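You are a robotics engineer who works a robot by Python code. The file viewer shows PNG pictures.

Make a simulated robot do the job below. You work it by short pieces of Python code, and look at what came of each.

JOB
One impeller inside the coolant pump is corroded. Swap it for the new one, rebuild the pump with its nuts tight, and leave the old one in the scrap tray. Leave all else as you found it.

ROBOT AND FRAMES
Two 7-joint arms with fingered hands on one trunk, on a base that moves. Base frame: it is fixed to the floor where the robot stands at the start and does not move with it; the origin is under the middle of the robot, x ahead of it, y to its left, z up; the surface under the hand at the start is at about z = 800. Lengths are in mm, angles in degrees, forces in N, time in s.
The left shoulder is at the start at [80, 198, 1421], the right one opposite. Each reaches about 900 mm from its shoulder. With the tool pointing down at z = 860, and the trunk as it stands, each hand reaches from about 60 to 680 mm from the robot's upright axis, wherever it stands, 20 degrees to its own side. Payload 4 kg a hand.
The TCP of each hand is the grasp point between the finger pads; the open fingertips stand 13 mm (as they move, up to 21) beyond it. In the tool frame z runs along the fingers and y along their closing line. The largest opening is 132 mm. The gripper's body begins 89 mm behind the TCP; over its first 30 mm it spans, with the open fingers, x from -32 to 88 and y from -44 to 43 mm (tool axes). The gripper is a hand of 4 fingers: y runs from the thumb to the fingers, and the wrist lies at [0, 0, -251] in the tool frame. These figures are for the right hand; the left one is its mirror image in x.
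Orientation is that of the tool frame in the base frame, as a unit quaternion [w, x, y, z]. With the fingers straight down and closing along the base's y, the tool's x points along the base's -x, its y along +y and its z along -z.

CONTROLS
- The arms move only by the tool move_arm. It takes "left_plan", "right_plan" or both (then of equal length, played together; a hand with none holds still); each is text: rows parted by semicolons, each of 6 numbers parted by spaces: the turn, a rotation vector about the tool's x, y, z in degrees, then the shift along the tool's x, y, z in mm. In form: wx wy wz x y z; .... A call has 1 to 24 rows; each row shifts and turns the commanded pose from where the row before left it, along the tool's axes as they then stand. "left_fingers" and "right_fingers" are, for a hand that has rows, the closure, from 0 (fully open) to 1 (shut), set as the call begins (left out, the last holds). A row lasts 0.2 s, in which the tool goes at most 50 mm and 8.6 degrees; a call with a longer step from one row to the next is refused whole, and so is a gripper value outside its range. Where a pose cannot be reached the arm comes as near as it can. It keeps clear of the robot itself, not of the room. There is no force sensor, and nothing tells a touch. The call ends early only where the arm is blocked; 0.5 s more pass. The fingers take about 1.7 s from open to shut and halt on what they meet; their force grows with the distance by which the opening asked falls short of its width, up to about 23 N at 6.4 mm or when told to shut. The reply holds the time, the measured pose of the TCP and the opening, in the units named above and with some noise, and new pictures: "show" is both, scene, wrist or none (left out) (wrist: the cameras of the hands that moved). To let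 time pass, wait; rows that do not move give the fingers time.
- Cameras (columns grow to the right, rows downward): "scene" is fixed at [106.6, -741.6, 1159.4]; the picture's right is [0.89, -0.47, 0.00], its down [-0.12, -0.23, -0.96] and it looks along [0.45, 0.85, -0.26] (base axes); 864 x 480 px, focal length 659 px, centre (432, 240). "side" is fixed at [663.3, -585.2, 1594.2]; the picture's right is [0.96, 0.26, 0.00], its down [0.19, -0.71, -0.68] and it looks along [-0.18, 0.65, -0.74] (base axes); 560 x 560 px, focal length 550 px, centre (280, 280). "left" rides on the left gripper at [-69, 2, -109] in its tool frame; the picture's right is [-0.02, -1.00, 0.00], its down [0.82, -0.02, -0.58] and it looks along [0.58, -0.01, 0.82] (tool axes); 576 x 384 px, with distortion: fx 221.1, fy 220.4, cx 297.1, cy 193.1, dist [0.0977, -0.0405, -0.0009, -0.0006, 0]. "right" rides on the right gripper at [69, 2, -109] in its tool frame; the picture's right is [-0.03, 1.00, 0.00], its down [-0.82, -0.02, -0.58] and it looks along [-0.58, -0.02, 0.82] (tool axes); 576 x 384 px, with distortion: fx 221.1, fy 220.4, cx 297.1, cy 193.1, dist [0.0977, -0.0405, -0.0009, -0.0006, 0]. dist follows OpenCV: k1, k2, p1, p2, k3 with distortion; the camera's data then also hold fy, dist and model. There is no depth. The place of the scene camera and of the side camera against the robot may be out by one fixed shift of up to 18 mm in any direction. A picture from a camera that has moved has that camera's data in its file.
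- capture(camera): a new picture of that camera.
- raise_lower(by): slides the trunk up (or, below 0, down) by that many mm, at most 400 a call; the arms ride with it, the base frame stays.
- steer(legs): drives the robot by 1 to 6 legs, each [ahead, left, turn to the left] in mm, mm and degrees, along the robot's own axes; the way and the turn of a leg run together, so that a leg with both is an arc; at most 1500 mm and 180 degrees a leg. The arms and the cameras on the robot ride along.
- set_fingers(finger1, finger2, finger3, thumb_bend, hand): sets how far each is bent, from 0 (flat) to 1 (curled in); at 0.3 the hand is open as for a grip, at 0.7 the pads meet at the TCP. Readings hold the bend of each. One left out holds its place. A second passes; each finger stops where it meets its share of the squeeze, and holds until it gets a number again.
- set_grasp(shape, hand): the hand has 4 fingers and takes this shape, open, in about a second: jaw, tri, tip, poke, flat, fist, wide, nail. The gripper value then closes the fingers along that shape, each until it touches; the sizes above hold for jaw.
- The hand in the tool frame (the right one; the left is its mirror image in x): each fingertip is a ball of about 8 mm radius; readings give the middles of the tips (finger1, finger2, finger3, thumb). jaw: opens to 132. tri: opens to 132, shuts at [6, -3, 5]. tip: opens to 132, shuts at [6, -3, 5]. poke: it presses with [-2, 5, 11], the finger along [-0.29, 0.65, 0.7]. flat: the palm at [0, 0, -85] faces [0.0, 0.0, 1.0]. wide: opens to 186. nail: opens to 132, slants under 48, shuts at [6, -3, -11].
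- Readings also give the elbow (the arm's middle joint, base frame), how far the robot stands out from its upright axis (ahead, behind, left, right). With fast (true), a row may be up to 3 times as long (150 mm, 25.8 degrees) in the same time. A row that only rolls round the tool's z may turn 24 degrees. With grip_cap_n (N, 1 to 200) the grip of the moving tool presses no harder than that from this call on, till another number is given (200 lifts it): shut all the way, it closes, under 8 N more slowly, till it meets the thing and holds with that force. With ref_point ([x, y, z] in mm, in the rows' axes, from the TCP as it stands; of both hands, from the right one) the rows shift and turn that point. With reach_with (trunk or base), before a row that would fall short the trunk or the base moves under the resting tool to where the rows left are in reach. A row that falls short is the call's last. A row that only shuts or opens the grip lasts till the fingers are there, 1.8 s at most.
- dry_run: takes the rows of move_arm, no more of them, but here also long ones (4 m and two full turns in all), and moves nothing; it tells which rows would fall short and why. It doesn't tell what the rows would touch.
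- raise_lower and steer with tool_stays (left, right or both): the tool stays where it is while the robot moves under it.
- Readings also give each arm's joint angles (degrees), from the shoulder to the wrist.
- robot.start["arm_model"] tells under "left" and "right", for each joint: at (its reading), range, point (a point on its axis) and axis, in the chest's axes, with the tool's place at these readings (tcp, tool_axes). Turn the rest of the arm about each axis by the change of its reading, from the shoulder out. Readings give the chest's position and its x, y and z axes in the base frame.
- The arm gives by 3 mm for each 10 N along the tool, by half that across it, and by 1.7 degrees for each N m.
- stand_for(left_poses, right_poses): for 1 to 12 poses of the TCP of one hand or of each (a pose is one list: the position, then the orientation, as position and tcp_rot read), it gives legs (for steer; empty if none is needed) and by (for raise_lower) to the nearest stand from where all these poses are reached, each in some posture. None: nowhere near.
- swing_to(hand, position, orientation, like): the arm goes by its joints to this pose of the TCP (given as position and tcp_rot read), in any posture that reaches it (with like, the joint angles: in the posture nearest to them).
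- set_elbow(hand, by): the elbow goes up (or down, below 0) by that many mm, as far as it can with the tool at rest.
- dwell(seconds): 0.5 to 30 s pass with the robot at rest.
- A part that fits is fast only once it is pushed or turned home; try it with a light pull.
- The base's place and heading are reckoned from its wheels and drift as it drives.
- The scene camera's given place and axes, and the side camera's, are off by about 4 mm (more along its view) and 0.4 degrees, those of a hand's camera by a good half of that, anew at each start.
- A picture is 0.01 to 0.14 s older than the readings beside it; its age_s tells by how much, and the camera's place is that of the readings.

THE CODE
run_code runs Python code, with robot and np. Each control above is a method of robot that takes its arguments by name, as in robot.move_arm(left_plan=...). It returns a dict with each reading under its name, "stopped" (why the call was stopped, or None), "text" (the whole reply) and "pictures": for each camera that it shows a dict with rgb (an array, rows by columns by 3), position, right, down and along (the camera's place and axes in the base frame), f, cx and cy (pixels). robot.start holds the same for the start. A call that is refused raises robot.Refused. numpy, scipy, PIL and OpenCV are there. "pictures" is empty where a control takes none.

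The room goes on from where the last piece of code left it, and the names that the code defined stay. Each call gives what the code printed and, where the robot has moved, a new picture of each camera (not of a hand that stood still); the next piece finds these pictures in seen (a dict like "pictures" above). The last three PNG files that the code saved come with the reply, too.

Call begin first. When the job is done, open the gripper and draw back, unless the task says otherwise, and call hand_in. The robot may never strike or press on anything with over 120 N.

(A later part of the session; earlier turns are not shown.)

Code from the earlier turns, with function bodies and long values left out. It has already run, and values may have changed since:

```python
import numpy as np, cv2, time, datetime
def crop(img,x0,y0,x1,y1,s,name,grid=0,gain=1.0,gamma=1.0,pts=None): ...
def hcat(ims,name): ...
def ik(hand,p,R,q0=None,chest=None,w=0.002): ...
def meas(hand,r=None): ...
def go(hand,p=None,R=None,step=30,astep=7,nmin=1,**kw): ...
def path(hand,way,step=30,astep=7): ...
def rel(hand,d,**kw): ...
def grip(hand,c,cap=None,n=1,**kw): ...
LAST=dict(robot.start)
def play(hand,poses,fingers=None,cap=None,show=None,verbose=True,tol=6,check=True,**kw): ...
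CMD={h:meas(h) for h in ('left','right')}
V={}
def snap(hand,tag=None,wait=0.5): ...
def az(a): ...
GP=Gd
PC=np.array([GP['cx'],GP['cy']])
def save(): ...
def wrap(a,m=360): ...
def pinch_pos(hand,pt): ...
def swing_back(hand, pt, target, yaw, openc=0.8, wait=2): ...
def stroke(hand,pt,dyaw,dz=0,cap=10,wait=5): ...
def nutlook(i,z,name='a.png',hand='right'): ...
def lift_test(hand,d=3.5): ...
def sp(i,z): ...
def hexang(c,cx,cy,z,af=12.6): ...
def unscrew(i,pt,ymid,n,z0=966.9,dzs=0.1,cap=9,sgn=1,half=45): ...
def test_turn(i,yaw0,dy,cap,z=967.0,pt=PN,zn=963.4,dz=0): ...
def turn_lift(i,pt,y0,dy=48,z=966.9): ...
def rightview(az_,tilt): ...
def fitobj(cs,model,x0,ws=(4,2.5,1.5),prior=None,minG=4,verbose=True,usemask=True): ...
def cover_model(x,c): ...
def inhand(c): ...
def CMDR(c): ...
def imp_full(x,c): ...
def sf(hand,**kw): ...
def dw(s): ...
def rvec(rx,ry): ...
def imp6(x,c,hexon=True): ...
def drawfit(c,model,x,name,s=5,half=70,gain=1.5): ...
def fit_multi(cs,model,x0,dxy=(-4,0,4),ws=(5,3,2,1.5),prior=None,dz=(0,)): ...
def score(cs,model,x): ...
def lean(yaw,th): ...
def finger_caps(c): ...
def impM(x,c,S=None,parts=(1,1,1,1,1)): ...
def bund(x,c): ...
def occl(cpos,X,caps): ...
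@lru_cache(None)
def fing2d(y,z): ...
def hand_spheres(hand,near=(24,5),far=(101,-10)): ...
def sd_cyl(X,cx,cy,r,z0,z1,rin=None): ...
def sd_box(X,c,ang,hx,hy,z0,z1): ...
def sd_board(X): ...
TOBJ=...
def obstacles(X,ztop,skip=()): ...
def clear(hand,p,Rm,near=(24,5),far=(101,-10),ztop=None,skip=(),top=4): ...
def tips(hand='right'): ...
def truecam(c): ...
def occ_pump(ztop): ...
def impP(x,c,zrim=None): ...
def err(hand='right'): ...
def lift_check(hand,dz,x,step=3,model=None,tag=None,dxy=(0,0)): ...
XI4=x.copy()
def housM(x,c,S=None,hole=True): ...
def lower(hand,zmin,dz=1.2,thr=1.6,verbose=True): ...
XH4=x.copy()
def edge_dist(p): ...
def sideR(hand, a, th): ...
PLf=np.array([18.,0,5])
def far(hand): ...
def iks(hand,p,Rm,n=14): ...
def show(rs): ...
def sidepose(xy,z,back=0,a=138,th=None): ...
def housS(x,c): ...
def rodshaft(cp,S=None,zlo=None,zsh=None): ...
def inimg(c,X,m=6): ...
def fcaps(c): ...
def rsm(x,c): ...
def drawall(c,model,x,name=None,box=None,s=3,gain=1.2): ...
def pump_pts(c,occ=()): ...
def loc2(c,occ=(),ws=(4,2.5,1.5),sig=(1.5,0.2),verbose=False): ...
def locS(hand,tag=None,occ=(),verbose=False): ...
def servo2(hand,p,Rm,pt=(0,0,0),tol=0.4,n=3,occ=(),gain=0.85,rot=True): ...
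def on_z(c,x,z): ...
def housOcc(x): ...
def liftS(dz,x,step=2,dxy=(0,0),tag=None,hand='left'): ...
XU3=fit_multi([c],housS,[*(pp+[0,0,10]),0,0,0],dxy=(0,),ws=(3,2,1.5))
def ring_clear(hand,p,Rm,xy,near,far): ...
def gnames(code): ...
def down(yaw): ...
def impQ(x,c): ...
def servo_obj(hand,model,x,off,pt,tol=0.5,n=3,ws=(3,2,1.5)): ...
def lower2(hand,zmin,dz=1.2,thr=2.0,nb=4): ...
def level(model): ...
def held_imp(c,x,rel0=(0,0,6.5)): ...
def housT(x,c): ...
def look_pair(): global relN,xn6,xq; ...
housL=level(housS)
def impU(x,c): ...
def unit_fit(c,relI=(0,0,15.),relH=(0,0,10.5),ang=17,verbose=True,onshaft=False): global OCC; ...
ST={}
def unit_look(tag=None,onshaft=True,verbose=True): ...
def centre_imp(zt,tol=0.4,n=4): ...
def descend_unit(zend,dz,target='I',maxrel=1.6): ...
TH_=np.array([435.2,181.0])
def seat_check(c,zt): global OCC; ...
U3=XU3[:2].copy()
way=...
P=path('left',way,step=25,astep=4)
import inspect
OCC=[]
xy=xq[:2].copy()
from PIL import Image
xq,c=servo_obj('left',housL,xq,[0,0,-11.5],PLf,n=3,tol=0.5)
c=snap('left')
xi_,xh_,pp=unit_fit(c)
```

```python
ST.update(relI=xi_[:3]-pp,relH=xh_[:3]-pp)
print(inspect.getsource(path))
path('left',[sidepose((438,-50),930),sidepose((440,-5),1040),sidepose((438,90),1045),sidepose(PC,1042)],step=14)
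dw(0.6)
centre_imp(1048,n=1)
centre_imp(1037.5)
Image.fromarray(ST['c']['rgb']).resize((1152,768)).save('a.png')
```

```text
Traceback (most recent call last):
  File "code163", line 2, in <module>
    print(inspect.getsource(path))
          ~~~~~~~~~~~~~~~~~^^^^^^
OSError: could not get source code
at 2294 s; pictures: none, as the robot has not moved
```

```python
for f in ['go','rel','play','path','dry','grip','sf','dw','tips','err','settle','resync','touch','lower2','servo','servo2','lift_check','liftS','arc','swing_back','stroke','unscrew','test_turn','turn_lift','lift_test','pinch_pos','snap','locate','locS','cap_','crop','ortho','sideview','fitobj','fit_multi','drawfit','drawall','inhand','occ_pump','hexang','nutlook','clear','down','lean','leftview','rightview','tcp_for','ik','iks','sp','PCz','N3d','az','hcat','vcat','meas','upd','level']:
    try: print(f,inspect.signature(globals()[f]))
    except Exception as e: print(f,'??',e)
import dis
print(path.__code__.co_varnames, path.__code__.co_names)
dis.dis(path)
```

```text
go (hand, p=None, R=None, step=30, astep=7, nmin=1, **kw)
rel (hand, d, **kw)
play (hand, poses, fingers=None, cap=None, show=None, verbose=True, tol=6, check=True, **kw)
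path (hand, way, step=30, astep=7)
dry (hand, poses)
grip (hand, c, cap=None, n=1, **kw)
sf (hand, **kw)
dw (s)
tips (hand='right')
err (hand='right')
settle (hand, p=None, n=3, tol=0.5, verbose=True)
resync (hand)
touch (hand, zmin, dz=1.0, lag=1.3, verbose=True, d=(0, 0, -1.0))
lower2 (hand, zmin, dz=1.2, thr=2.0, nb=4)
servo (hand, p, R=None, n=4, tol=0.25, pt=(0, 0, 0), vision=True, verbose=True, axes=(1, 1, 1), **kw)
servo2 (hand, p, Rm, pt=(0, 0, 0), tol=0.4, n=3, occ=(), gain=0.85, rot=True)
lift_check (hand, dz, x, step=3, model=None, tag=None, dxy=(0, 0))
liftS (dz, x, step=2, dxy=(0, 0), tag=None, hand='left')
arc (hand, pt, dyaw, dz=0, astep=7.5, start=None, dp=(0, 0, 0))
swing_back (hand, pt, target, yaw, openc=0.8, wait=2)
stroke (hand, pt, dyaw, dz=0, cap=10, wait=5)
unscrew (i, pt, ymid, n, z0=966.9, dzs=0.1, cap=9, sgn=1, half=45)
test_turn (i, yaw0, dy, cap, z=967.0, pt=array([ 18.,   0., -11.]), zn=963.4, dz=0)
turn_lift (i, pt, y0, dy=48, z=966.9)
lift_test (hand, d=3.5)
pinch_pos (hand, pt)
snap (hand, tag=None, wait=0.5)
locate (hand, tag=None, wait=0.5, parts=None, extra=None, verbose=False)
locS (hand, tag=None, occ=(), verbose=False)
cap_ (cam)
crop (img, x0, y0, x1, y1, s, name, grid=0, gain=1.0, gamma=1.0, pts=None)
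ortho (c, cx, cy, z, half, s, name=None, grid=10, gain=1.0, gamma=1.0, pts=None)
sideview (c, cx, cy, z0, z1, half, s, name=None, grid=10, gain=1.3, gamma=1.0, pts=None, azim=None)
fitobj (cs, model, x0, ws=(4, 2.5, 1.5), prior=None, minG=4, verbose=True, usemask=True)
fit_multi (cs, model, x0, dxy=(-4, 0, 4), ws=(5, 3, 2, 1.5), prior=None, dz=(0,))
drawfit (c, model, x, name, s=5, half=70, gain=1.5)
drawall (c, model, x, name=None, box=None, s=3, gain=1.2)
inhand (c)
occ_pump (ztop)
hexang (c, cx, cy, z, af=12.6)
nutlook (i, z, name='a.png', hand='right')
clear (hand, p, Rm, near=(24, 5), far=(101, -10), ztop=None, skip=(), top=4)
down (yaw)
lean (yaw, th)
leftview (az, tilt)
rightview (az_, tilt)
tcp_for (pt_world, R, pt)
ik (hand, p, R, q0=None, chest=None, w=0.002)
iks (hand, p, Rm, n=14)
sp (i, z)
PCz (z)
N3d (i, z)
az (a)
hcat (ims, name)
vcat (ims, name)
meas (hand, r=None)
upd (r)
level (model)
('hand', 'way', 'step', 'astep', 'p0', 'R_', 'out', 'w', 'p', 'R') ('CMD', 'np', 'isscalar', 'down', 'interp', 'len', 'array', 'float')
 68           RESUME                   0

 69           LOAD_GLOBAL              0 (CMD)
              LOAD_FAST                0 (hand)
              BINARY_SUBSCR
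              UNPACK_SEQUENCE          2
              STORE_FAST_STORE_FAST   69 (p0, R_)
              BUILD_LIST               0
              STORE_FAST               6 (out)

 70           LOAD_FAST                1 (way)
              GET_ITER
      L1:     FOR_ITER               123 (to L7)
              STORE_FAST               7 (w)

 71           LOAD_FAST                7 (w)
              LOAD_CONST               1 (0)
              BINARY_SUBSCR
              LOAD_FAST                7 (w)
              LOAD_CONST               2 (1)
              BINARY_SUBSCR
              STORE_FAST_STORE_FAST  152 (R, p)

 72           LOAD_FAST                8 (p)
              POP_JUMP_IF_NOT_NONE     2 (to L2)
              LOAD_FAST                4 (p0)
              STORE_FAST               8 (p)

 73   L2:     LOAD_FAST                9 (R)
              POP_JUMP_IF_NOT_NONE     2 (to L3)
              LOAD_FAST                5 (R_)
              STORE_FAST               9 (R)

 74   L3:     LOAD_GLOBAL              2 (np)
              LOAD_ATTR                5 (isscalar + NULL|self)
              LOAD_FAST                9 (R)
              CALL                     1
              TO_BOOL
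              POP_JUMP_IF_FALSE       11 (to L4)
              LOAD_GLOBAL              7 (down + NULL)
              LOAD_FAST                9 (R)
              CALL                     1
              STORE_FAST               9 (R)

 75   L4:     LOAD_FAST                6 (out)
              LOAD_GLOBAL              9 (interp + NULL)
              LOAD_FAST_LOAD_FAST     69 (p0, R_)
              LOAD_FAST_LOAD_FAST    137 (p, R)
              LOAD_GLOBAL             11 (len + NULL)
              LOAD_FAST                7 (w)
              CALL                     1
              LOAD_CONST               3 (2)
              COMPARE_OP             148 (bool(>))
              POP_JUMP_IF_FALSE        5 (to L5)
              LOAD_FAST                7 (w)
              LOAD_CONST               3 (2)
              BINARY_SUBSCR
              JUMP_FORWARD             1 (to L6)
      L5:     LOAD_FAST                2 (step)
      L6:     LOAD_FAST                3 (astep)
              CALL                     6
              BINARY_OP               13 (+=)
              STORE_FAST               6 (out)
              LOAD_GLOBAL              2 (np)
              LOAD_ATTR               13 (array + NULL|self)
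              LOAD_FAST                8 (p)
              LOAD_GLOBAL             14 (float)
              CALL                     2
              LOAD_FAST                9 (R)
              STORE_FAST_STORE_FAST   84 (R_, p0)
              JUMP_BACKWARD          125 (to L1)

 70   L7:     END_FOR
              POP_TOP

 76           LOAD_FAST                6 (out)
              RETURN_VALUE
at 2294 s; pictures: none, as the robot has not moved
```

```python
play('left',path('left',[sidepose((438,-50),930),sidepose((440,-5),1040),sidepose((438,90),1045),sidepose(PC,1042)],step=14),tol=12)
dw(0.6)
centre_imp(1048,n=1)
centre_imp(1037.5)
Image.fromarray(ST['c']['rgb']).resize((1152,768)).save('a.png')
```

```text
left t=2303.8 p [ 434.8  180.1 1057.3] yaw -41.8 z-ax [0.691, -0.621, -0.369] err [-2.02  0.4  -3.26] [-0.36 -0.13  0.1 ] open 62.9 q [5, -21, 56, 63, 103, -109, 43] 
pinch [ 434.   180.9 1038. ] | I [ 433.7  182.  1052.3   16.4    0.4   -0.1] rel [-0.3  1.1 14.3] | H [ 433.9  180.7 1047.5   -0.7   -0.2] rel [-0.1 -0.2  9.4]
pinch [ 436.1  179.9 1034.3] | I [ 435.9  181.  1048.5   16.5    0.4   -0. ] rel [-0.3  1.1 14.3] | H [ 436.1  179.7 1043.7   -0.8   -0.1] rel [-0.1 -0.2  9.4]
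pinch [ 436.1  179.9 1034.4] | I [ 435.8  181.  1048.6   16.7    0.4   -0. ] rel [-0.3  1.1 14.3] | H [ 436.   179.7 1043.8   -0.7   -0.1] rel [-0.1 -0.2  9.4]
pinch [ 435.3  180.3 1022.5] | I [ 435.   181.4 1036.8   16.5    0.5   -0.1] rel [-0.3  1.1 14.3] | H [ 435.3  180.1 1032.    -0.7   -0.1] rel [-0.1 -0.2  9.5]
at 2313 s; pictures: scene, left, side, a.png
```

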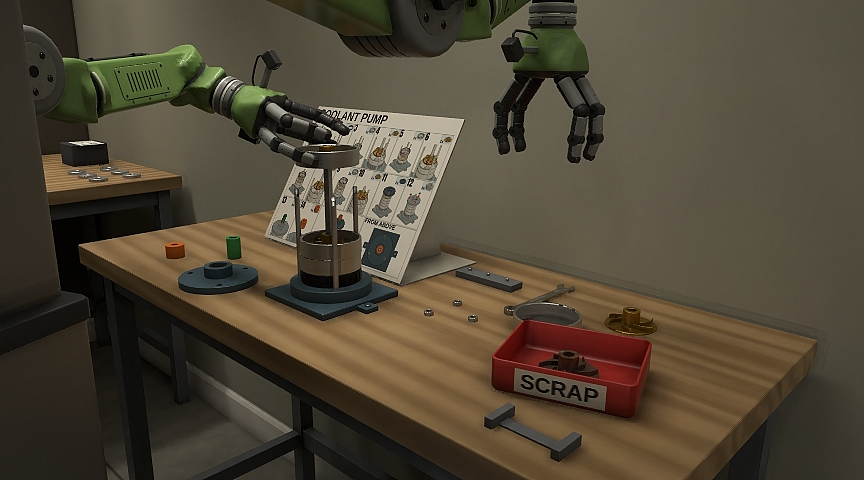

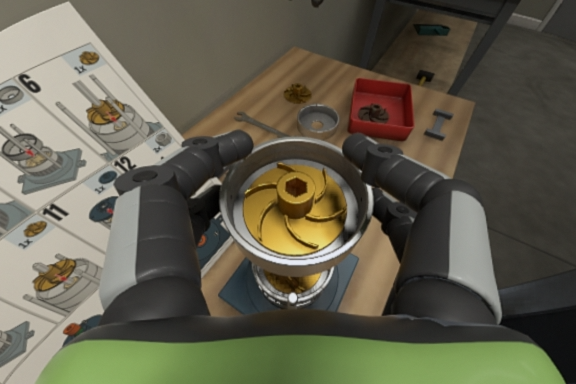

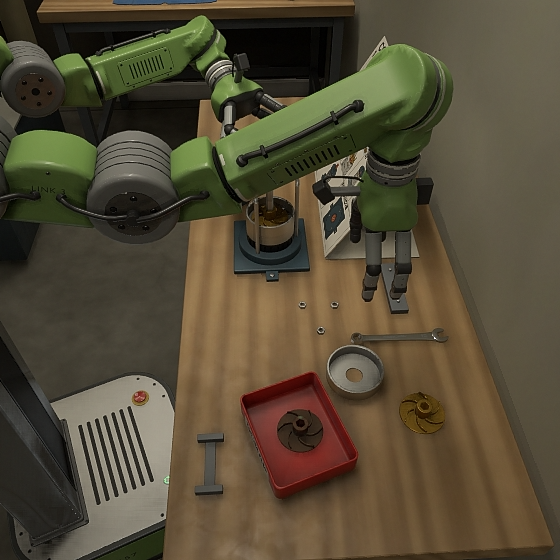

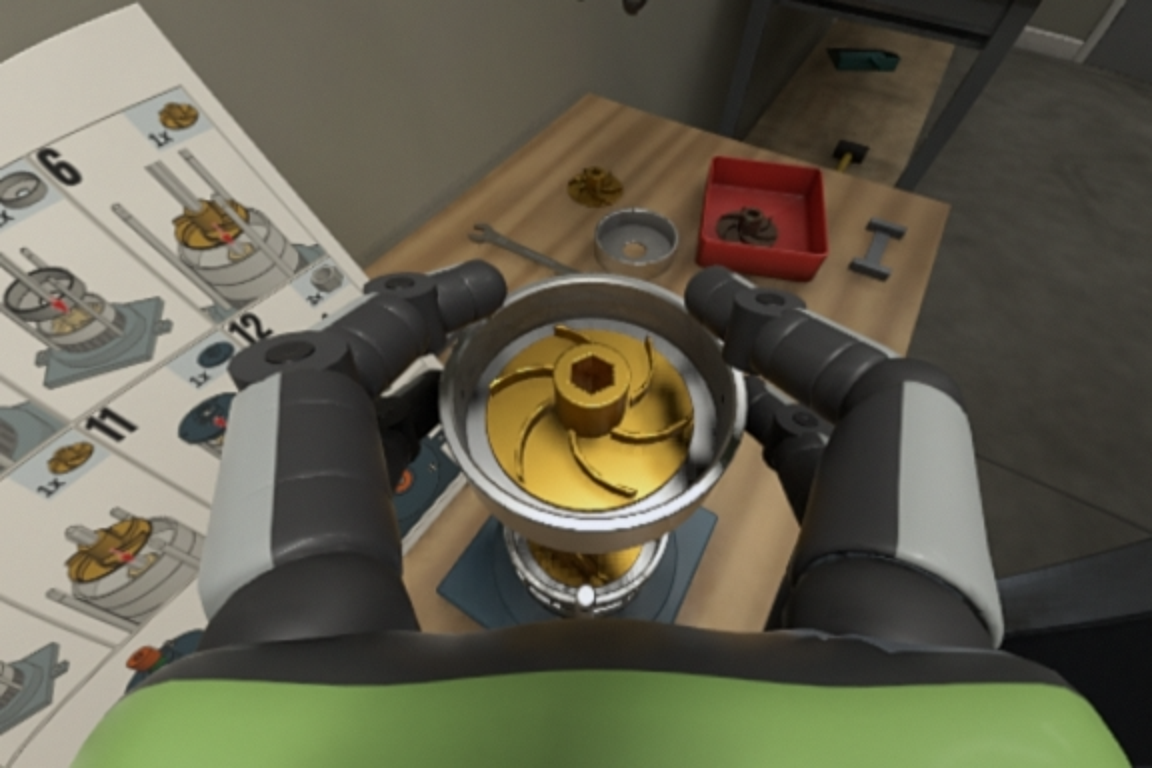

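```python
ok=descend_unit(1007,3)
print(ok)
Image.fromarray(ST['c']['rgb']).resize((1152,768)).save('a.png')
```

```text
pinch [ 435.9  181.2 1019.8] | I [ 435.6  182.2 1034.    16.4    0.4   -0.1] rel [-0.3  1.  14.2] | H [ 435.8  181.  1029.4   -0.7   -0.1] rel [-0.1 -0.2  9.5]
pinch [ 434.5  180.6 1017.5] | I [ 434.3  181.6 1031.7   16.6    0.5   -0.1] rel [-0.3  1.  14.2] | H [ 434.5  180.4 1027.    -0.8   -0.1] rel [-0.1 -0.2  9.5]
pinch [ 435.4  180.  1015.3] | I [ 435.1  181.  1029.5   16.6    0.5   -0.1] rel [-0.3  1.  14.2] | H [ 435.3  179.8 1024.6   -0.7   -0.2] rel [-0.1 -0.2  9.4]
pinch [ 434.6  179.6 1012.2] | I [ 434.3  181.2 1026.7   17.7    0.4   -0.1] rel [-0.3  1.6 14.6] | H [ 434.5  179.4 1021.5   -0.8   -0.3] rel [-0.1 -0.2  9.4]
pinch [ 434.8  179.6 1008.4] | I [ 434.5  181.1 1023.    18.6    0.4   -0.1] rel [-0.3  1.5 14.5] | H [ 434.7  179.4 1017.6   -0.9   -0.4] rel [-0.  -0.2  9.2]
pinch [ 434.8  179.7 1007.1] | I [ 434.5  181.2 1021.6   18.1    0.5    0. ] rel [-0.2  1.5 14.5] | H [ 434.7  179.5 1016.3   -0.8   -0.3] rel [-0.  -0.2  9.2]
True
at 2330 s; pictures: scene, left, side, a.png
```

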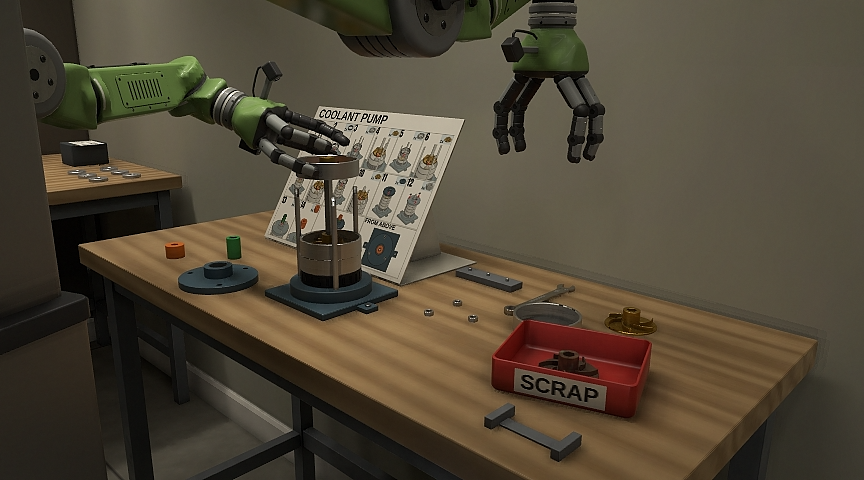

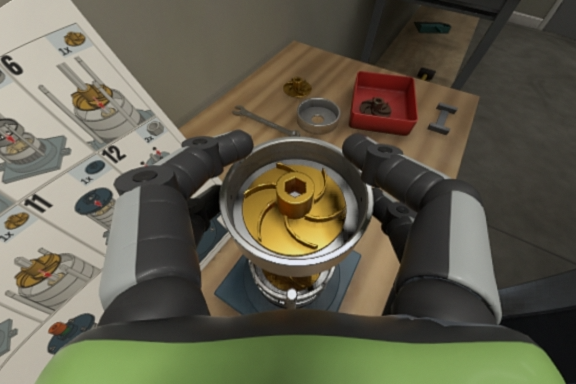

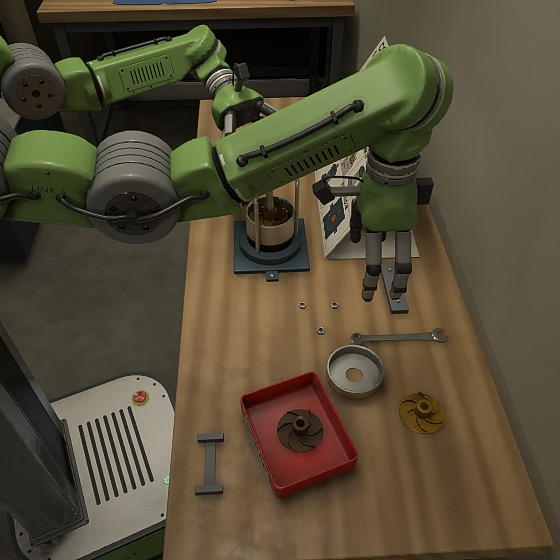

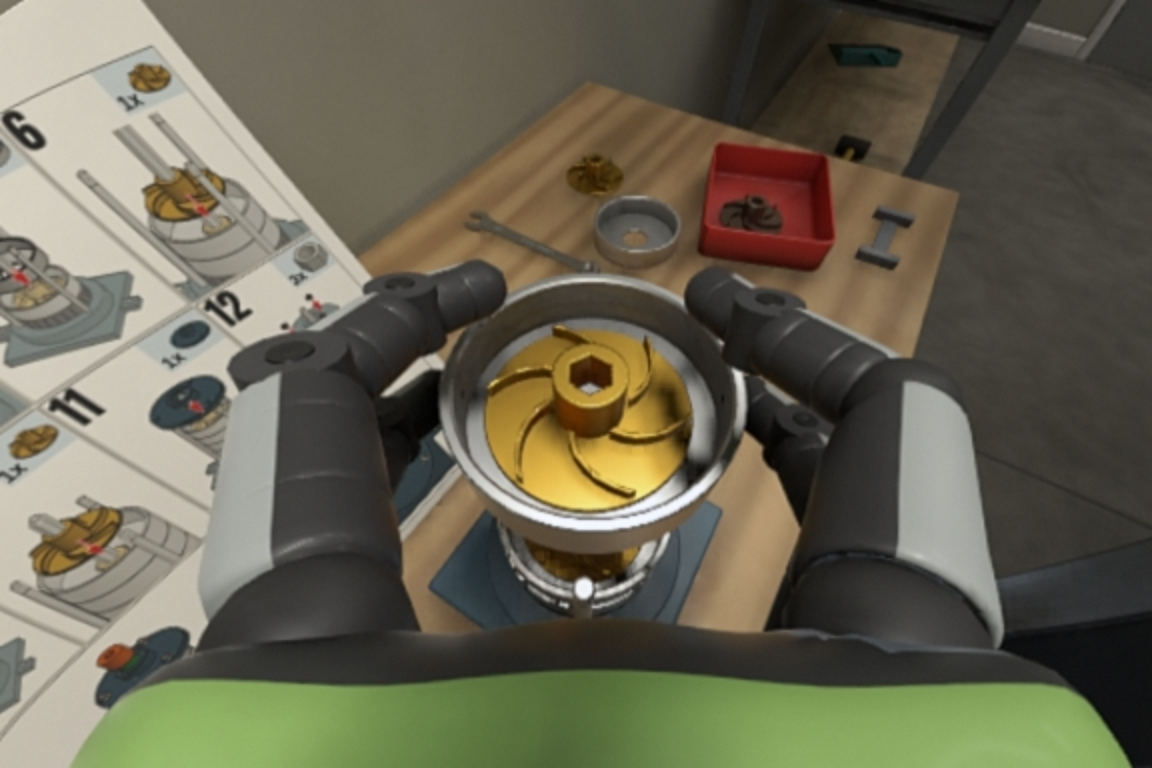

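```python
ok=descend_unit(988,7,target='H'); print(ok)
if ok:
    for k in range(3):
        e=TH_-ST['xh'][:2]
        if np.abs(e).max()<0.6: break
        rel('left',[*(e*0.7),0],step=3,verbose=False); unit_look()
    ok=descend_unit(974,3,target='H'); print(ok)
Image.fromarray(ST['c']['rgb']).resize((1152,768)).save('a.png')
```

```text
pinch [ 435.3  180.3 1000.1] | I [ 434.8  181.4 1014.5   19.     0.6   -0.1] rel [-0.5  1.1 14.4] | H [ 435.2  180.1 1009.4   -0.8   -0.4] rel [-0.1 -0.3  9.3]
pinch [435.8 180.8 993.3] | I [ 435.1  181.8 1007.9   16.     0.5    0.3] rel [-0.7  1.  14.6] | H [ 435.8  180.5 1002.3   -0.8   -0.4] rel [-0.  -0.3  9.1]
pinch [436.  181.3 988.8] | I [ 435.2  181.8 1003.2   21.3    0.6    0.4] rel [-0.8  0.5 14.4] | H [436.  181.  997.9  -0.8  -0.3] rel [-0.1 -0.3  9.1]
pinch [436.1 181.2 988. ] | I [ 435.2  181.8 1002.5   16.3    0.5    0.3] rel [-0.9  0.5 14.5] | H [436.1 181.  997.1  -0.8  -0.3] rel [-0.  -0.2  9.1]
True
pinch [434.9 180.7 986.9] | I [ 434.6  181.3 1001.4    4.6    0.7    0.3] rel [-0.3  0.5 14.5] | H [434.9 180.5 996.   -0.7  -0.2] rel [ 0.  -0.3  9.1]
pinch [434.5 181.9 984. ] | I [434.8 181.6 998.4  -1.6   0.9   0.4] rel [ 0.2 -0.4 14.3] | H [434.5 181.6 993.   -0.7  -0.2] rel [ 0.  -0.3  9. ]
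pinch [435.3 180.6 982.1] | I [435.2 181.1 996.7  17.    0.8   0.5] rel [-0.1  0.5 14.6] | H [435.3 180.3 991.1  -0.6  -0.1] rel [-0.  -0.3  9.1]
pinch [435.5 181.  978.1] | I [435.3 181.6 992.7  17.    0.7   0.3] rel [-0.2  0.6 14.5] | H [435.5 180.8 987.4  -0.7  -0.1] rel [-0.1 -0.2  9.2]
pinch [434.7 181.3 974.7] | I [434.8 181.8 989.1  14.8   0.3   0.5] rel [ 0.1  0.5 14.4] | H [434.6 181.2 984.2  -0.4   0.2] rel [-0.1 -0.1  9.5]
True
at 2360 s; pictures: scene, left, side, a.png
```

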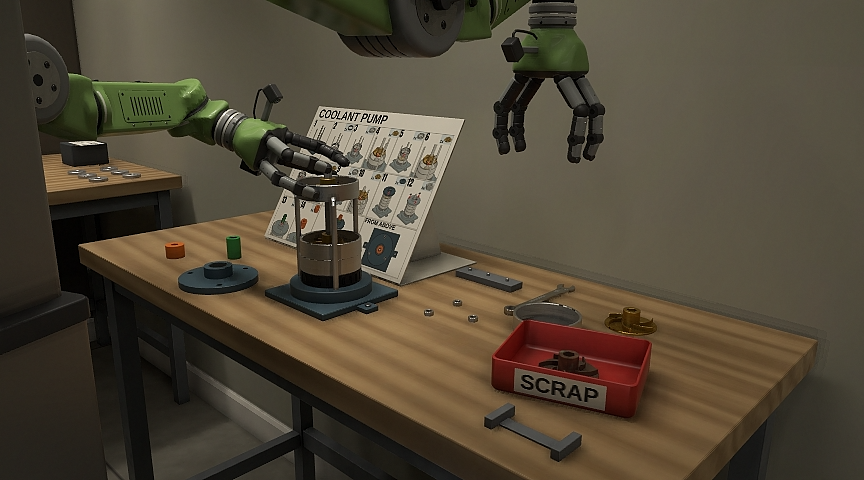

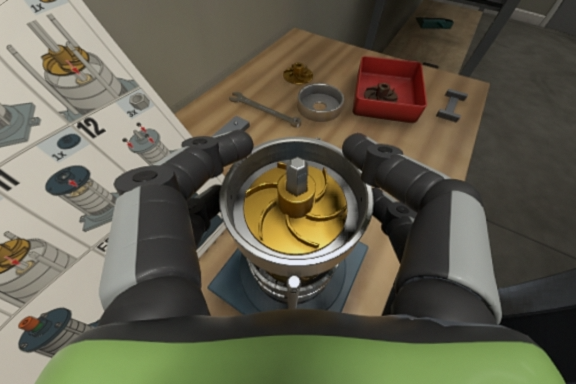

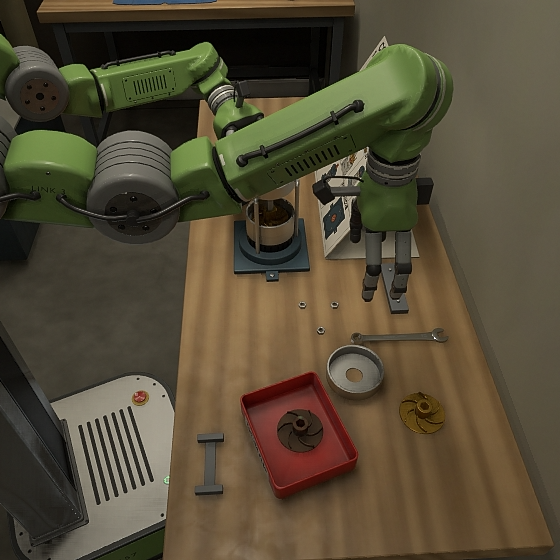

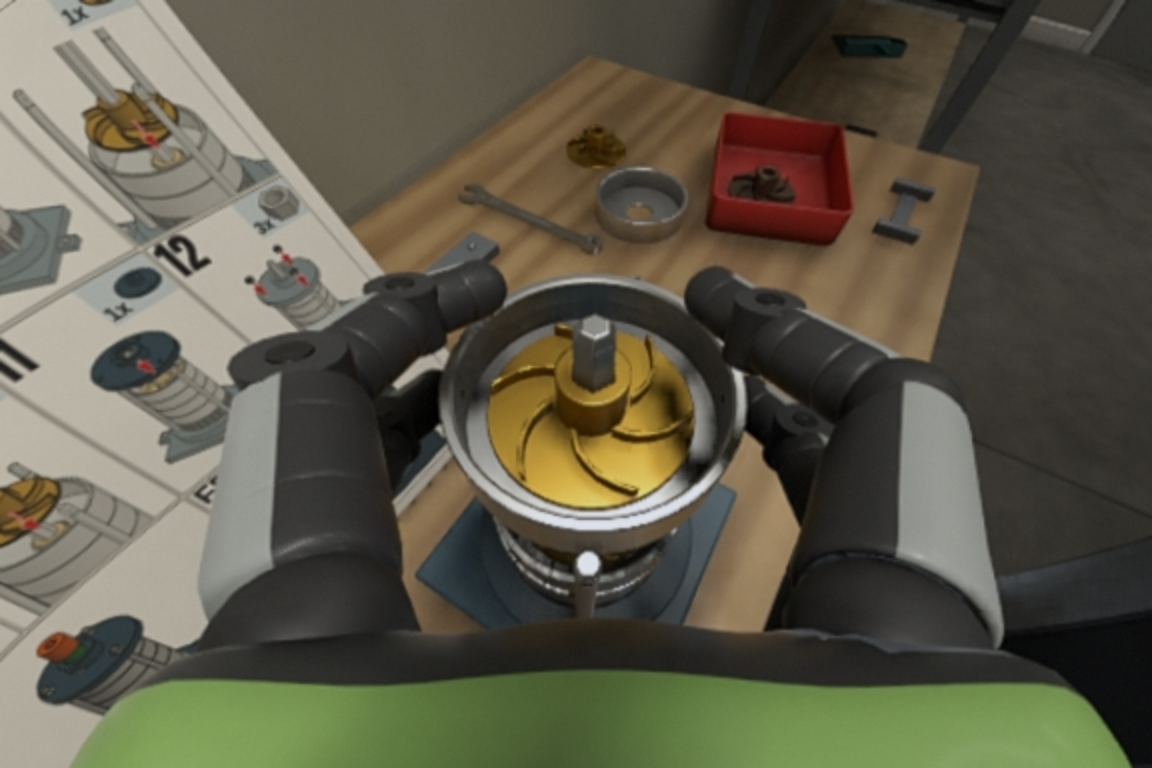

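```python
ok=descend_unit(920,13,target='H',maxrel=2.2); print(ok)
if ok:
    for k in range(6):
        if ST['pp'][2]<910.6: break
        e=np.clip((TH_-ST['xh'][:2])*0.6,-0.8,0.8)
        rel('left',[e[0],e[1],-2],step=3,verbose=False); unit_look()
        print('   lag',meas('left')[0][2]-CMD['left'][0][2])
Image.fromarray(ST['c']['rgb']).resize((1152,768)).save('a.png')
```

```text
pinch [435.3 181.3 961.6] | I [434.8 181.5 976.1   4.8   0.7   0.4] rel [-0.5  0.1 14.5] | H [435.2 181.2 971.4  -0.3  -0.3] rel [-0.1 -0.1  9.8]
pinch [435.4 181.2 949.9] | I [435.4 181.1 964.3  17.    0.7   0.5] rel [-0.1 -0.1 14.4] | H [435.3 181.1 959.5  -0.3  -0.4] rel [-0.1 -0.2  9.6]
pinch [435.7 180.9 936.3] | I [434.8 181.1 950.8  17.    0.6   0.5] rel [-1.   0.2 14.5] | H [435.6 180.9 946.2  -0.4  -0.2] rel [-0.2 -0.   9.8]
pinch [435.7 180.8 922.8] | I [434.8 181.2 937.4  17.    0.6   0.5] rel [-0.9  0.3 14.6] | H [435.5 180.8 932.6  -0.4  -0.1] rel [-0.2 -0.   9.8]
pinch [436.1 181.7 920.1] | I [434.9 181.6 934.5  36.    0.5   0.5] rel [-1.1 -0.  14.5] | H [435.9 181.6 929.6  -0.5  -0.3] rel [-0.1 -0.1  9.5]
True
pinch [434.8 180.9 917.5] | I [434.5 181.2 932.   10.1   0.4   0.4] rel [-0.3  0.2 14.6] | H [434.7 180.9 926.9  -0.6  -0.3] rel [-0.1 -0.1  9.5]
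   lag -2.3838680189105617
pinch [435.3 181.1 916.6] | I [434.8 181.2 931.2  17.    0.6   0.5] rel [-0.5  0.2 14.6] | H [435.1 181.  926.2  -0.4  -0.3] rel [-0.1 -0.   9.6]
   lag -0.7838680189105389
pinch [435.2 181.  914.9] | I [434.7 181.2 929.5  32.5   0.7   0.4] rel [-0.5  0.2 14.6] | H [435.  180.9 924.4  -0.4  -0.3] rel [-0.1 -0.1  9.5]
   lag -0.8838680189105617
pinch [435.5 180.6 912.7] | I [434.9 181.2 927.1  17.    0.5   0.4] rel [-0.6  0.5 14.4] | H [435.3 180.6 922.5  -0.3  -0.1] rel [-0.2  0.   9.8]
   lag -1.8838680189105617
pinch [435.2 180.8 910.8] | I [434.9 181.3 927.1   7.3   0.5   0.3] rel [-0.3  0.5 16.2] | H [435.1 180.8 920.6  -0.3  -0.3] rel [-0.1 -0.1  9.7]
   lag -1.3838680189105617
pinch [435.  180.8 912. ] | I [434.8 181.4 928.6  13.4   0.3   0.2] rel [-0.3  0.5 16.6] | H [434.8 180.8 922.   -0.4  -0.6] rel [-0.2 -0.1 10. ]
   lag 0.8161319810894838
at 2398 s; pictures: scene, left, side, a.png
```

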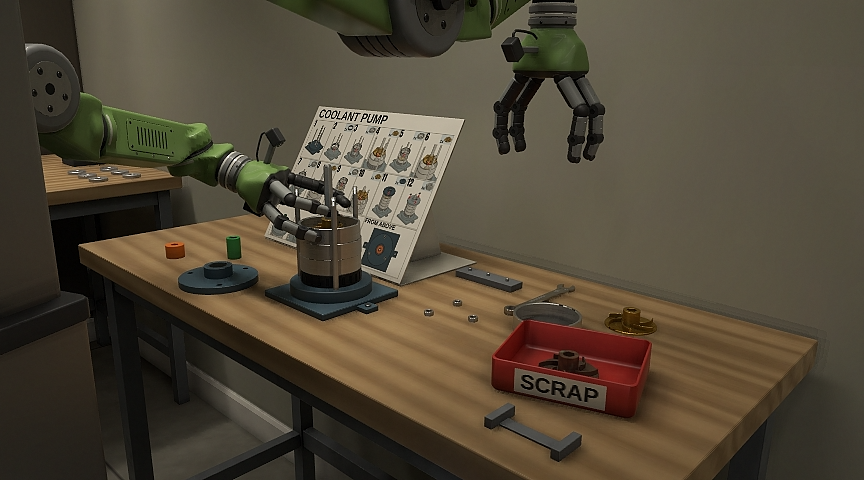

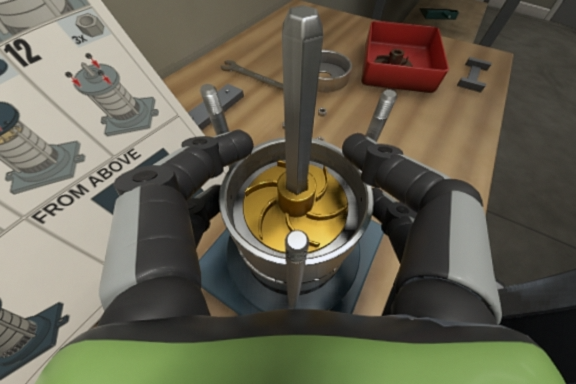

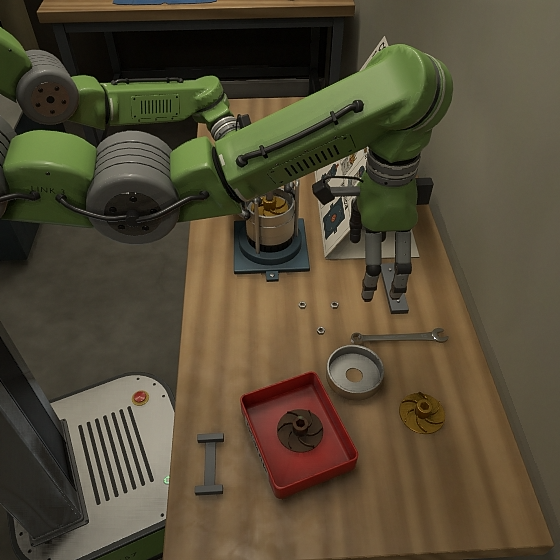

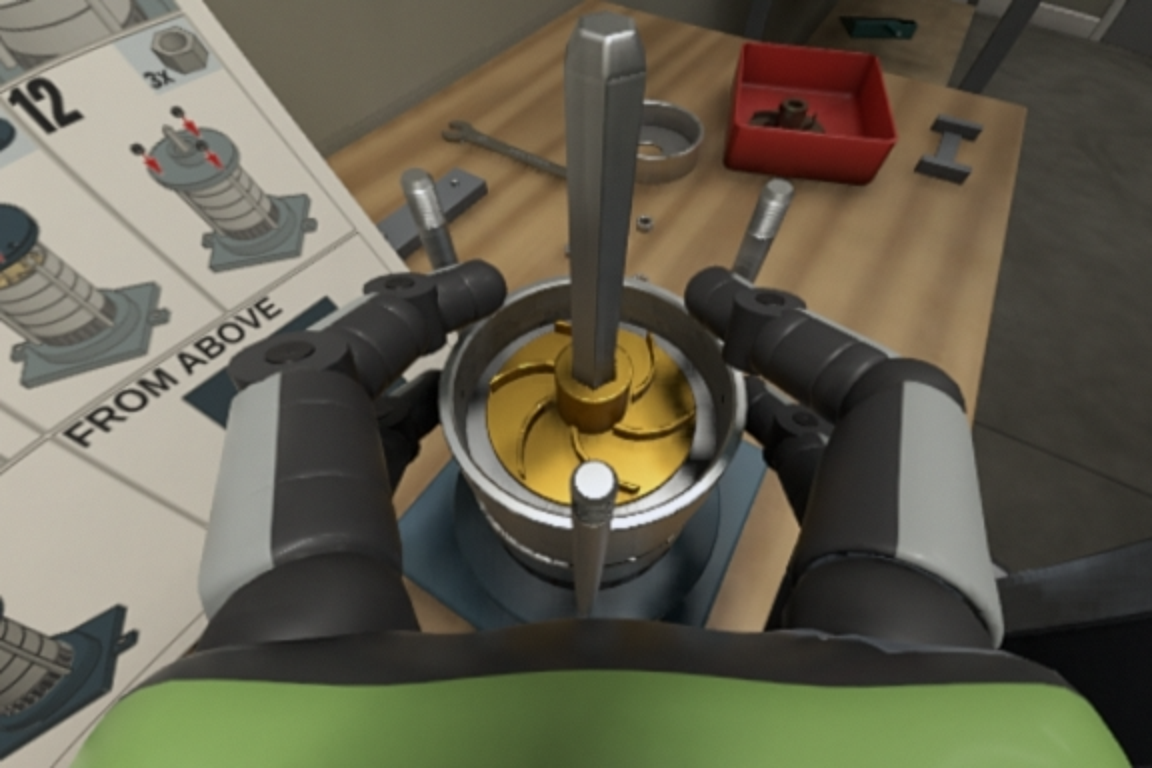

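```python
grip('left',0.14,n=8)
dw(0.5)
c=locS('left')
xh_,xi_=seat_check(c,921.3)
p,R_=CMD['left']
play('left',path('left',[(p+np.r_[az(138)[:2]*25,6],R_),(p+np.r_[az(138)[:2]*50,25],R_)],step=8),tol=10)
c=locS('left')
xh_,xi_=seat_check(c,921.3)
GP['ztop']=921.3; TOBJ.pop('u3',None)
Image.fromarray(c['rgb']).resize((1152,768)).save('a.png')
```

```text
left t=2403.6 p [435.9 179.6 930.2] yaw -41.8 z-ax [0.691, -0.621, -0.369] err [-0.66 -1.52  0.42] [-0.36 -0.13  0.1 ] open 113.7 q [5, -10, 38, 49, 100, -98, 19] 
H [435.95 179.84 921.97  -0.39   0.23] I [434.68 181.49 928.7   14.68]
left t=2406.6 p [398.  213.8 954.1] yaw -41.8 z-ax [0.692, -0.621, -0.368] err [-1.4  -0.78 -0.68] [-0.39 -0.22  0.12] open 113.7 q [13, -13, 43, 51, 104, -110, 26] 
H [435.51 180.79 921.69  -0.28   1.27] I [434.89 181.47 926.77  19.8 ]
at 2407 s; pictures: scene, left, side, a.png
```

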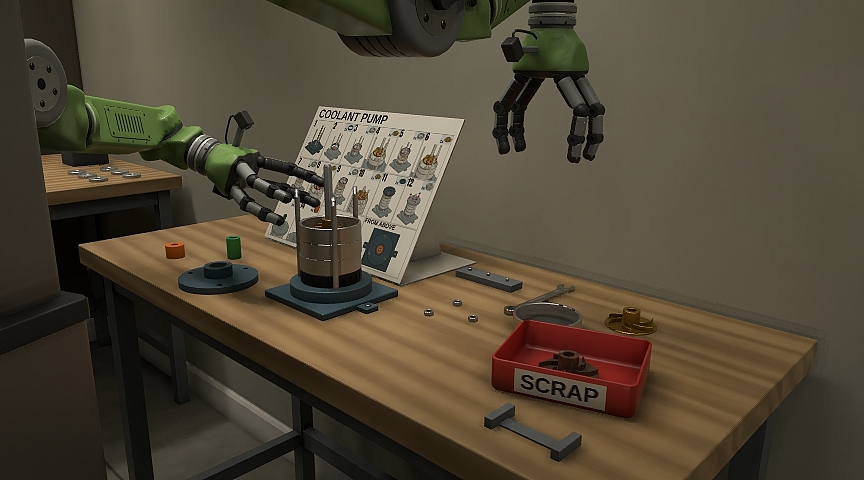

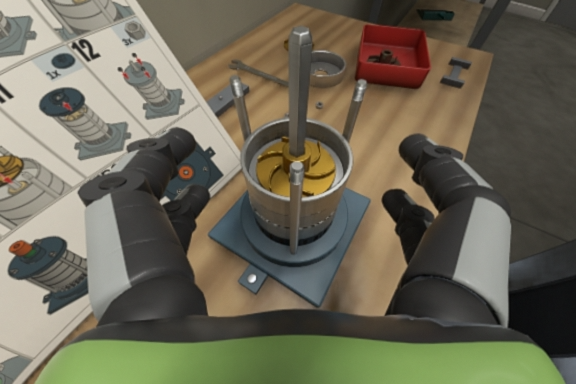

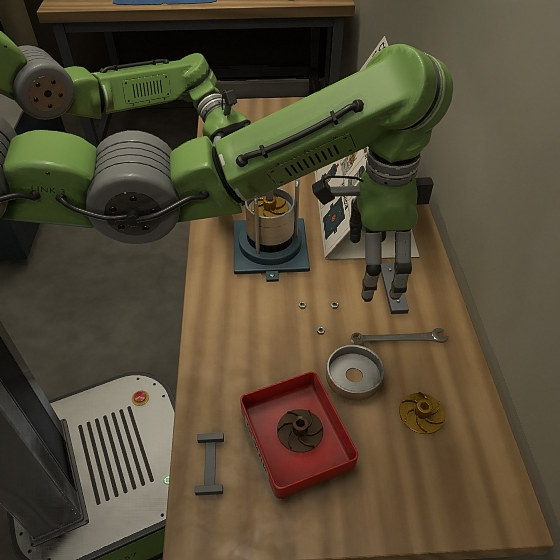

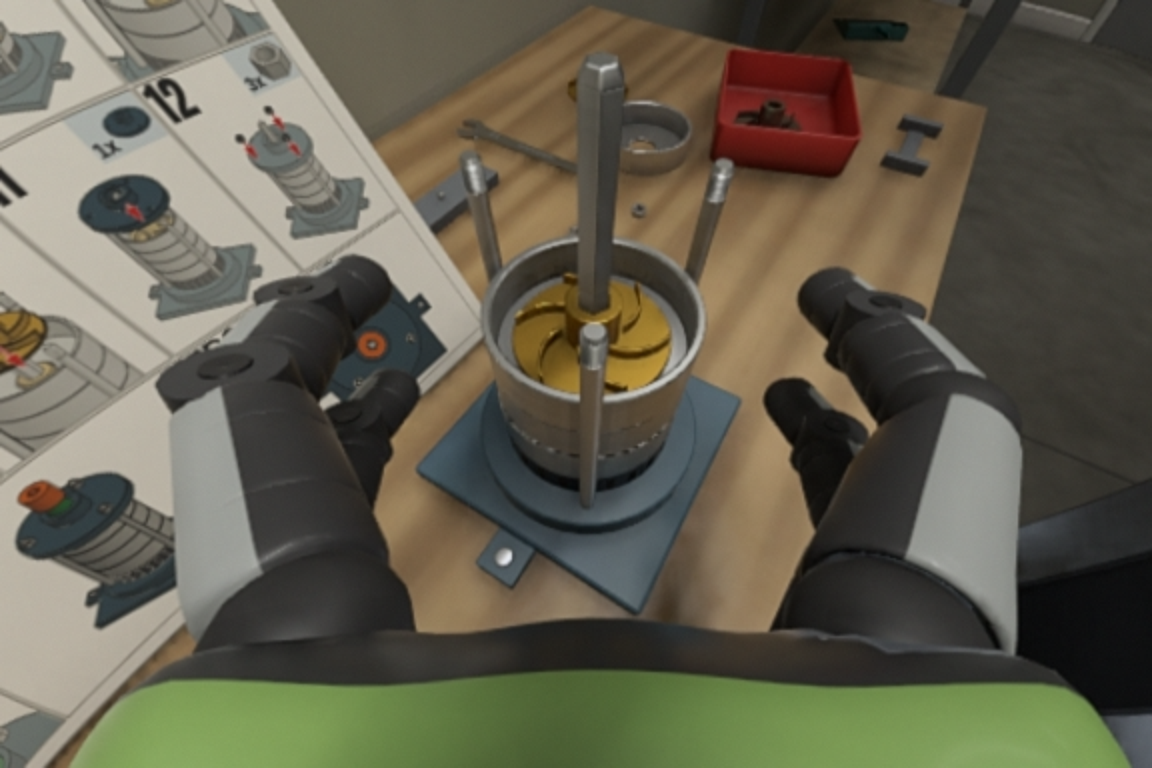

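```python
print(XH4,XI4)
print(meas('right'),LAST.keys() if hasattr(LAST,'keys') else type(LAST))
for xy in [(435,-109),(470,-90),(490,-70),(500,-80),(510,-60),(480,-50)]:
    for yaw in (18,48,60,78):
        try:
            r=ik('right',np.array([*xy,820.]),down(yaw))
            print(xy,yaw,r if not isinstance(r,tuple) else [np.round(a,1) for a in r])
        except Exception as e: print(e)
```

```text
[654.23 -81.96 822.68  -0.     1.45   0.1 ] [ 769.28 -124.21  822.65   77.33    0.48    0.17]
(array([ 651.7,  -59.2, 1052. ]), array([[-0.95, -0.31,  0.  ],
       [-0.31,  0.95,  0.  ],
       [-0.  ,  0.  , -1.  ]])) dict_keys(['stopped', 'text', 'time', 'left_position', 'left_tcp_rot', 'left_opening', 'left_shape', 'left_bend', 'left_fingertips', 'left_joint angles', 'left_elbow', 'right_position', 'right_tcp_rot', 'right_opening', 'right_shape', 'right_bend', 'right_fingertips', 'right_joint angles', 'right_elbow', 'trunk travel left (down, up)', 'robot x, y, heading', 'stands out', 'chest position', 'chest axes', 'pictures', 'arm_model', 'left hand out of reach, approached as far as the arm can', "left joints allow a turn about the tool's z of", 'stopped in row 3 (left hand)', "right joints allow a turn about the tool's z of", 'stopped in row 6 (right hand)', 'stopped in row 4 (left hand)', 'stopped in row 14 (left hand)'])
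(435, -109) 18 [array([  6.4, -43.8,  45. ,  83.4, 148.2, 102.2,  73.5]), np.float64(0.0), np.float64(0.0)]
(435, -109) 48 [array([  6.4, -45. ,  47.3,  81.7, 148.5, 101.3,  43.9]), np.float64(0.0), np.float64(0.0)]
(435, -109) 60 [array([  6.4, -45.5,  48.3,  81. , 148.7, 101. ,  32. ]), np.float64(0.0), np.float64(0.0)]
(435, -109) 78 [array([  6.4, -46.2,  49.7,  79.9, 148.9, 100.4,  14.3]), np.float64(0.0), np.float64(0.0)]
(470, -90) 18 [array([  7.1, -36.6,  45.7,  76.9, 147.4, 103.9,  72. ]), np.float64(0.0), np.float64(0.0)]
(470, -90) 48 [array([  7.1, -37.8,  48.1,  75. , 147.8, 103. ,  42.4]), np.float64(0.0), np.float64(0.0)]
(470, -90) 60 [array([  7.1, -38.3,  49.1,  74.2, 148. , 102.6,  30.6]), np.float64(0.0), np.float64(0.0)]
(470, -90) 78 [array([  7.1, -39. ,  50.5,  73. , 148.2, 102. ,  12.8]), np.float64(0.0), np.float64(0.0)]
(490, -70) 18 [array([  5.9, -31.3,  45.5,  72.2, 147.1, 104.5,  72.9]), np.float64(0.0), np.float64(0.0)]
(490, -70) 48 [array([  5.9, -32.4,  47.9,  70.2, 147.5, 103.6,  43.3]), np.float64(0.0), np.float64(0.0)]
(490, -70) 60 [array([  5.9, -32.8,  48.9,  69.5, 147.7, 103.3,  31.5]), np.float64(0.0), np.float64(0.0)]
(490, -70) 78 [array([  5.9, -33.5,  50.3,  68.2, 147.9, 102.7,  13.7]), np.float64(0.0), np.float64(0.0)]
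(500, -80) 18 [array([  8.6, -30.7,  45.7,  71.5, 147.1, 104.5,  70.2]), np.float64(0.0), np.float64(0.0)]
(500, -80) 48 [array([  8.6, -31.8,  48.1,  69.5, 147.5, 103.6,  40.6]), np.float64(0.0), np.float64(0.0)]
(500, -80) 60 [array([  8.6, -32.3,  49. ,  68.7, 147.7, 103.2,  28.8]), np.float64(0.0), np.float64(0.0)]
(500, -80) 78 [array([  8.6, -33. ,  50.5,  67.5, 147.9, 102.6,  11.1]), np.float64(0.0), np.float64(0.0)]
(510, -60) 18 [array([  6.4, -26.8,  45.1,  68.2, 147. , 104.7,  72.3]), np.float64(0.0), np.float64(0.0)]
(510, -60) 48 [array([  6.4, -27.8,  47.4,  66.3, 147.4, 103.8,  42.7]), np.float64(0.0), np.float64(0.0)]
(510, -60) 60 [array([  6.4, -28.3,  48.4,  65.5, 147.6, 103.4,  30.9]), np.float64(0.0), np.float64(0.0)]
(510, -60) 78 [array([  6.4, -28.9,  49.9,  64.2, 147.9, 102.8,  13.2]), np.float64(0.0), np.float64(0.0)]
(480, -50) 18 [array([  1.6, -30.4,  45.1,  71.8, 147. , 104.7,  77.1]), np.float64(0.0), np.float64(0.0)]
(480, -50) 48 [array([  1.6, -31.5,  47.5,  69.9, 147.4, 103.8,  47.5]), np.float64(0.0), np.float64(0.0)]
(480, -50) 60 [array([  1.6, -31.9,  48.5,  69.1, 147.6, 103.4,  35.7]), np.float64(0.0), np.float64(0.0)]
(480, -50) 78 [array([  1.6, -32.6,  49.9,  67.9, 147.8, 102.9,  18. ]), np.float64(0.0), np.float64(0.0)]
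at 2407 s; pictures: none, as the robot has not moved
```

```python
def backproj(cam,u,v,z):
    c=seen[cam] if isinstance(cam,str) else cam
    d=np.array(c['along'])+np.array(c['right'])*(u-c['cx'])/c['f']+np.array(c['down'])*(v-c['cy'])/c['f']
    P=np.array(c['position']); return P+d*(z-P[2])/d[2]
for uv in [(243,395),(315,373),(357,455),(277,492)]: print(np.round(backproj('side',*uv,842),0))
print('H4',backproj('side',355,366,824))
OCC=[]
grip('right',0.22,cap=15,n=3)
play('right',path('right',[((654,-82,900),60),((654,-82,860),60)],step=20),tol=12)
dw(0.5)
xh4,c=servo_obj('right',housL,np.array([654.2,-82,824.2,0]),[0,0,25],np.zeros(3),n=2,tol=0.8)
tips('right')
Image.fromarray(c['rgb']).resize((1152,768)).save('a.png')
```

```text
[ 490. -168.  842.]
[ 590. -100.  842.]
[ 678. -219.  842.]
[ 582. -300.  842.]
H4 [649.02 -57.34 824.  ]
right t=2408.3 p [ 651.7  -59.2 1052. ] yaw 17.8 z-ax [0.004, 0.003, -1.0] err [1.7 0.8 2. ] [ 0.15 -0.21 -0.17] open 101.7 q [17, -8, 70, 52, 117, 151, 32] 
right t=2410.8 p [656.6 -82.3 859.4] yaw 60.1 z-ax [-0.002, -0.001, -1.0] err [ 2.6 -0.3 -0.6] [-0.06  0.1   0.1 ] open 101.7 q [20, -2, 40, 52, 145, 110, 14] 
  obj [653.  -82.8 823.    0. ] e [ -3.31  -0.16 -11.76]
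  obj [653.8 -82.1 823.2   0. ] e [ 0.79  0.26 -0.61]
[[17.8, 58.7, 5.3], [-17.4, 58.1, 5.8], [-18.3, -59.3, 6.3], [18.6, -59.2, 6.6]] [0.39, 0.39, 0.39, 0.39]
at 2413 s; pictures: scene, right, side, a.png
```

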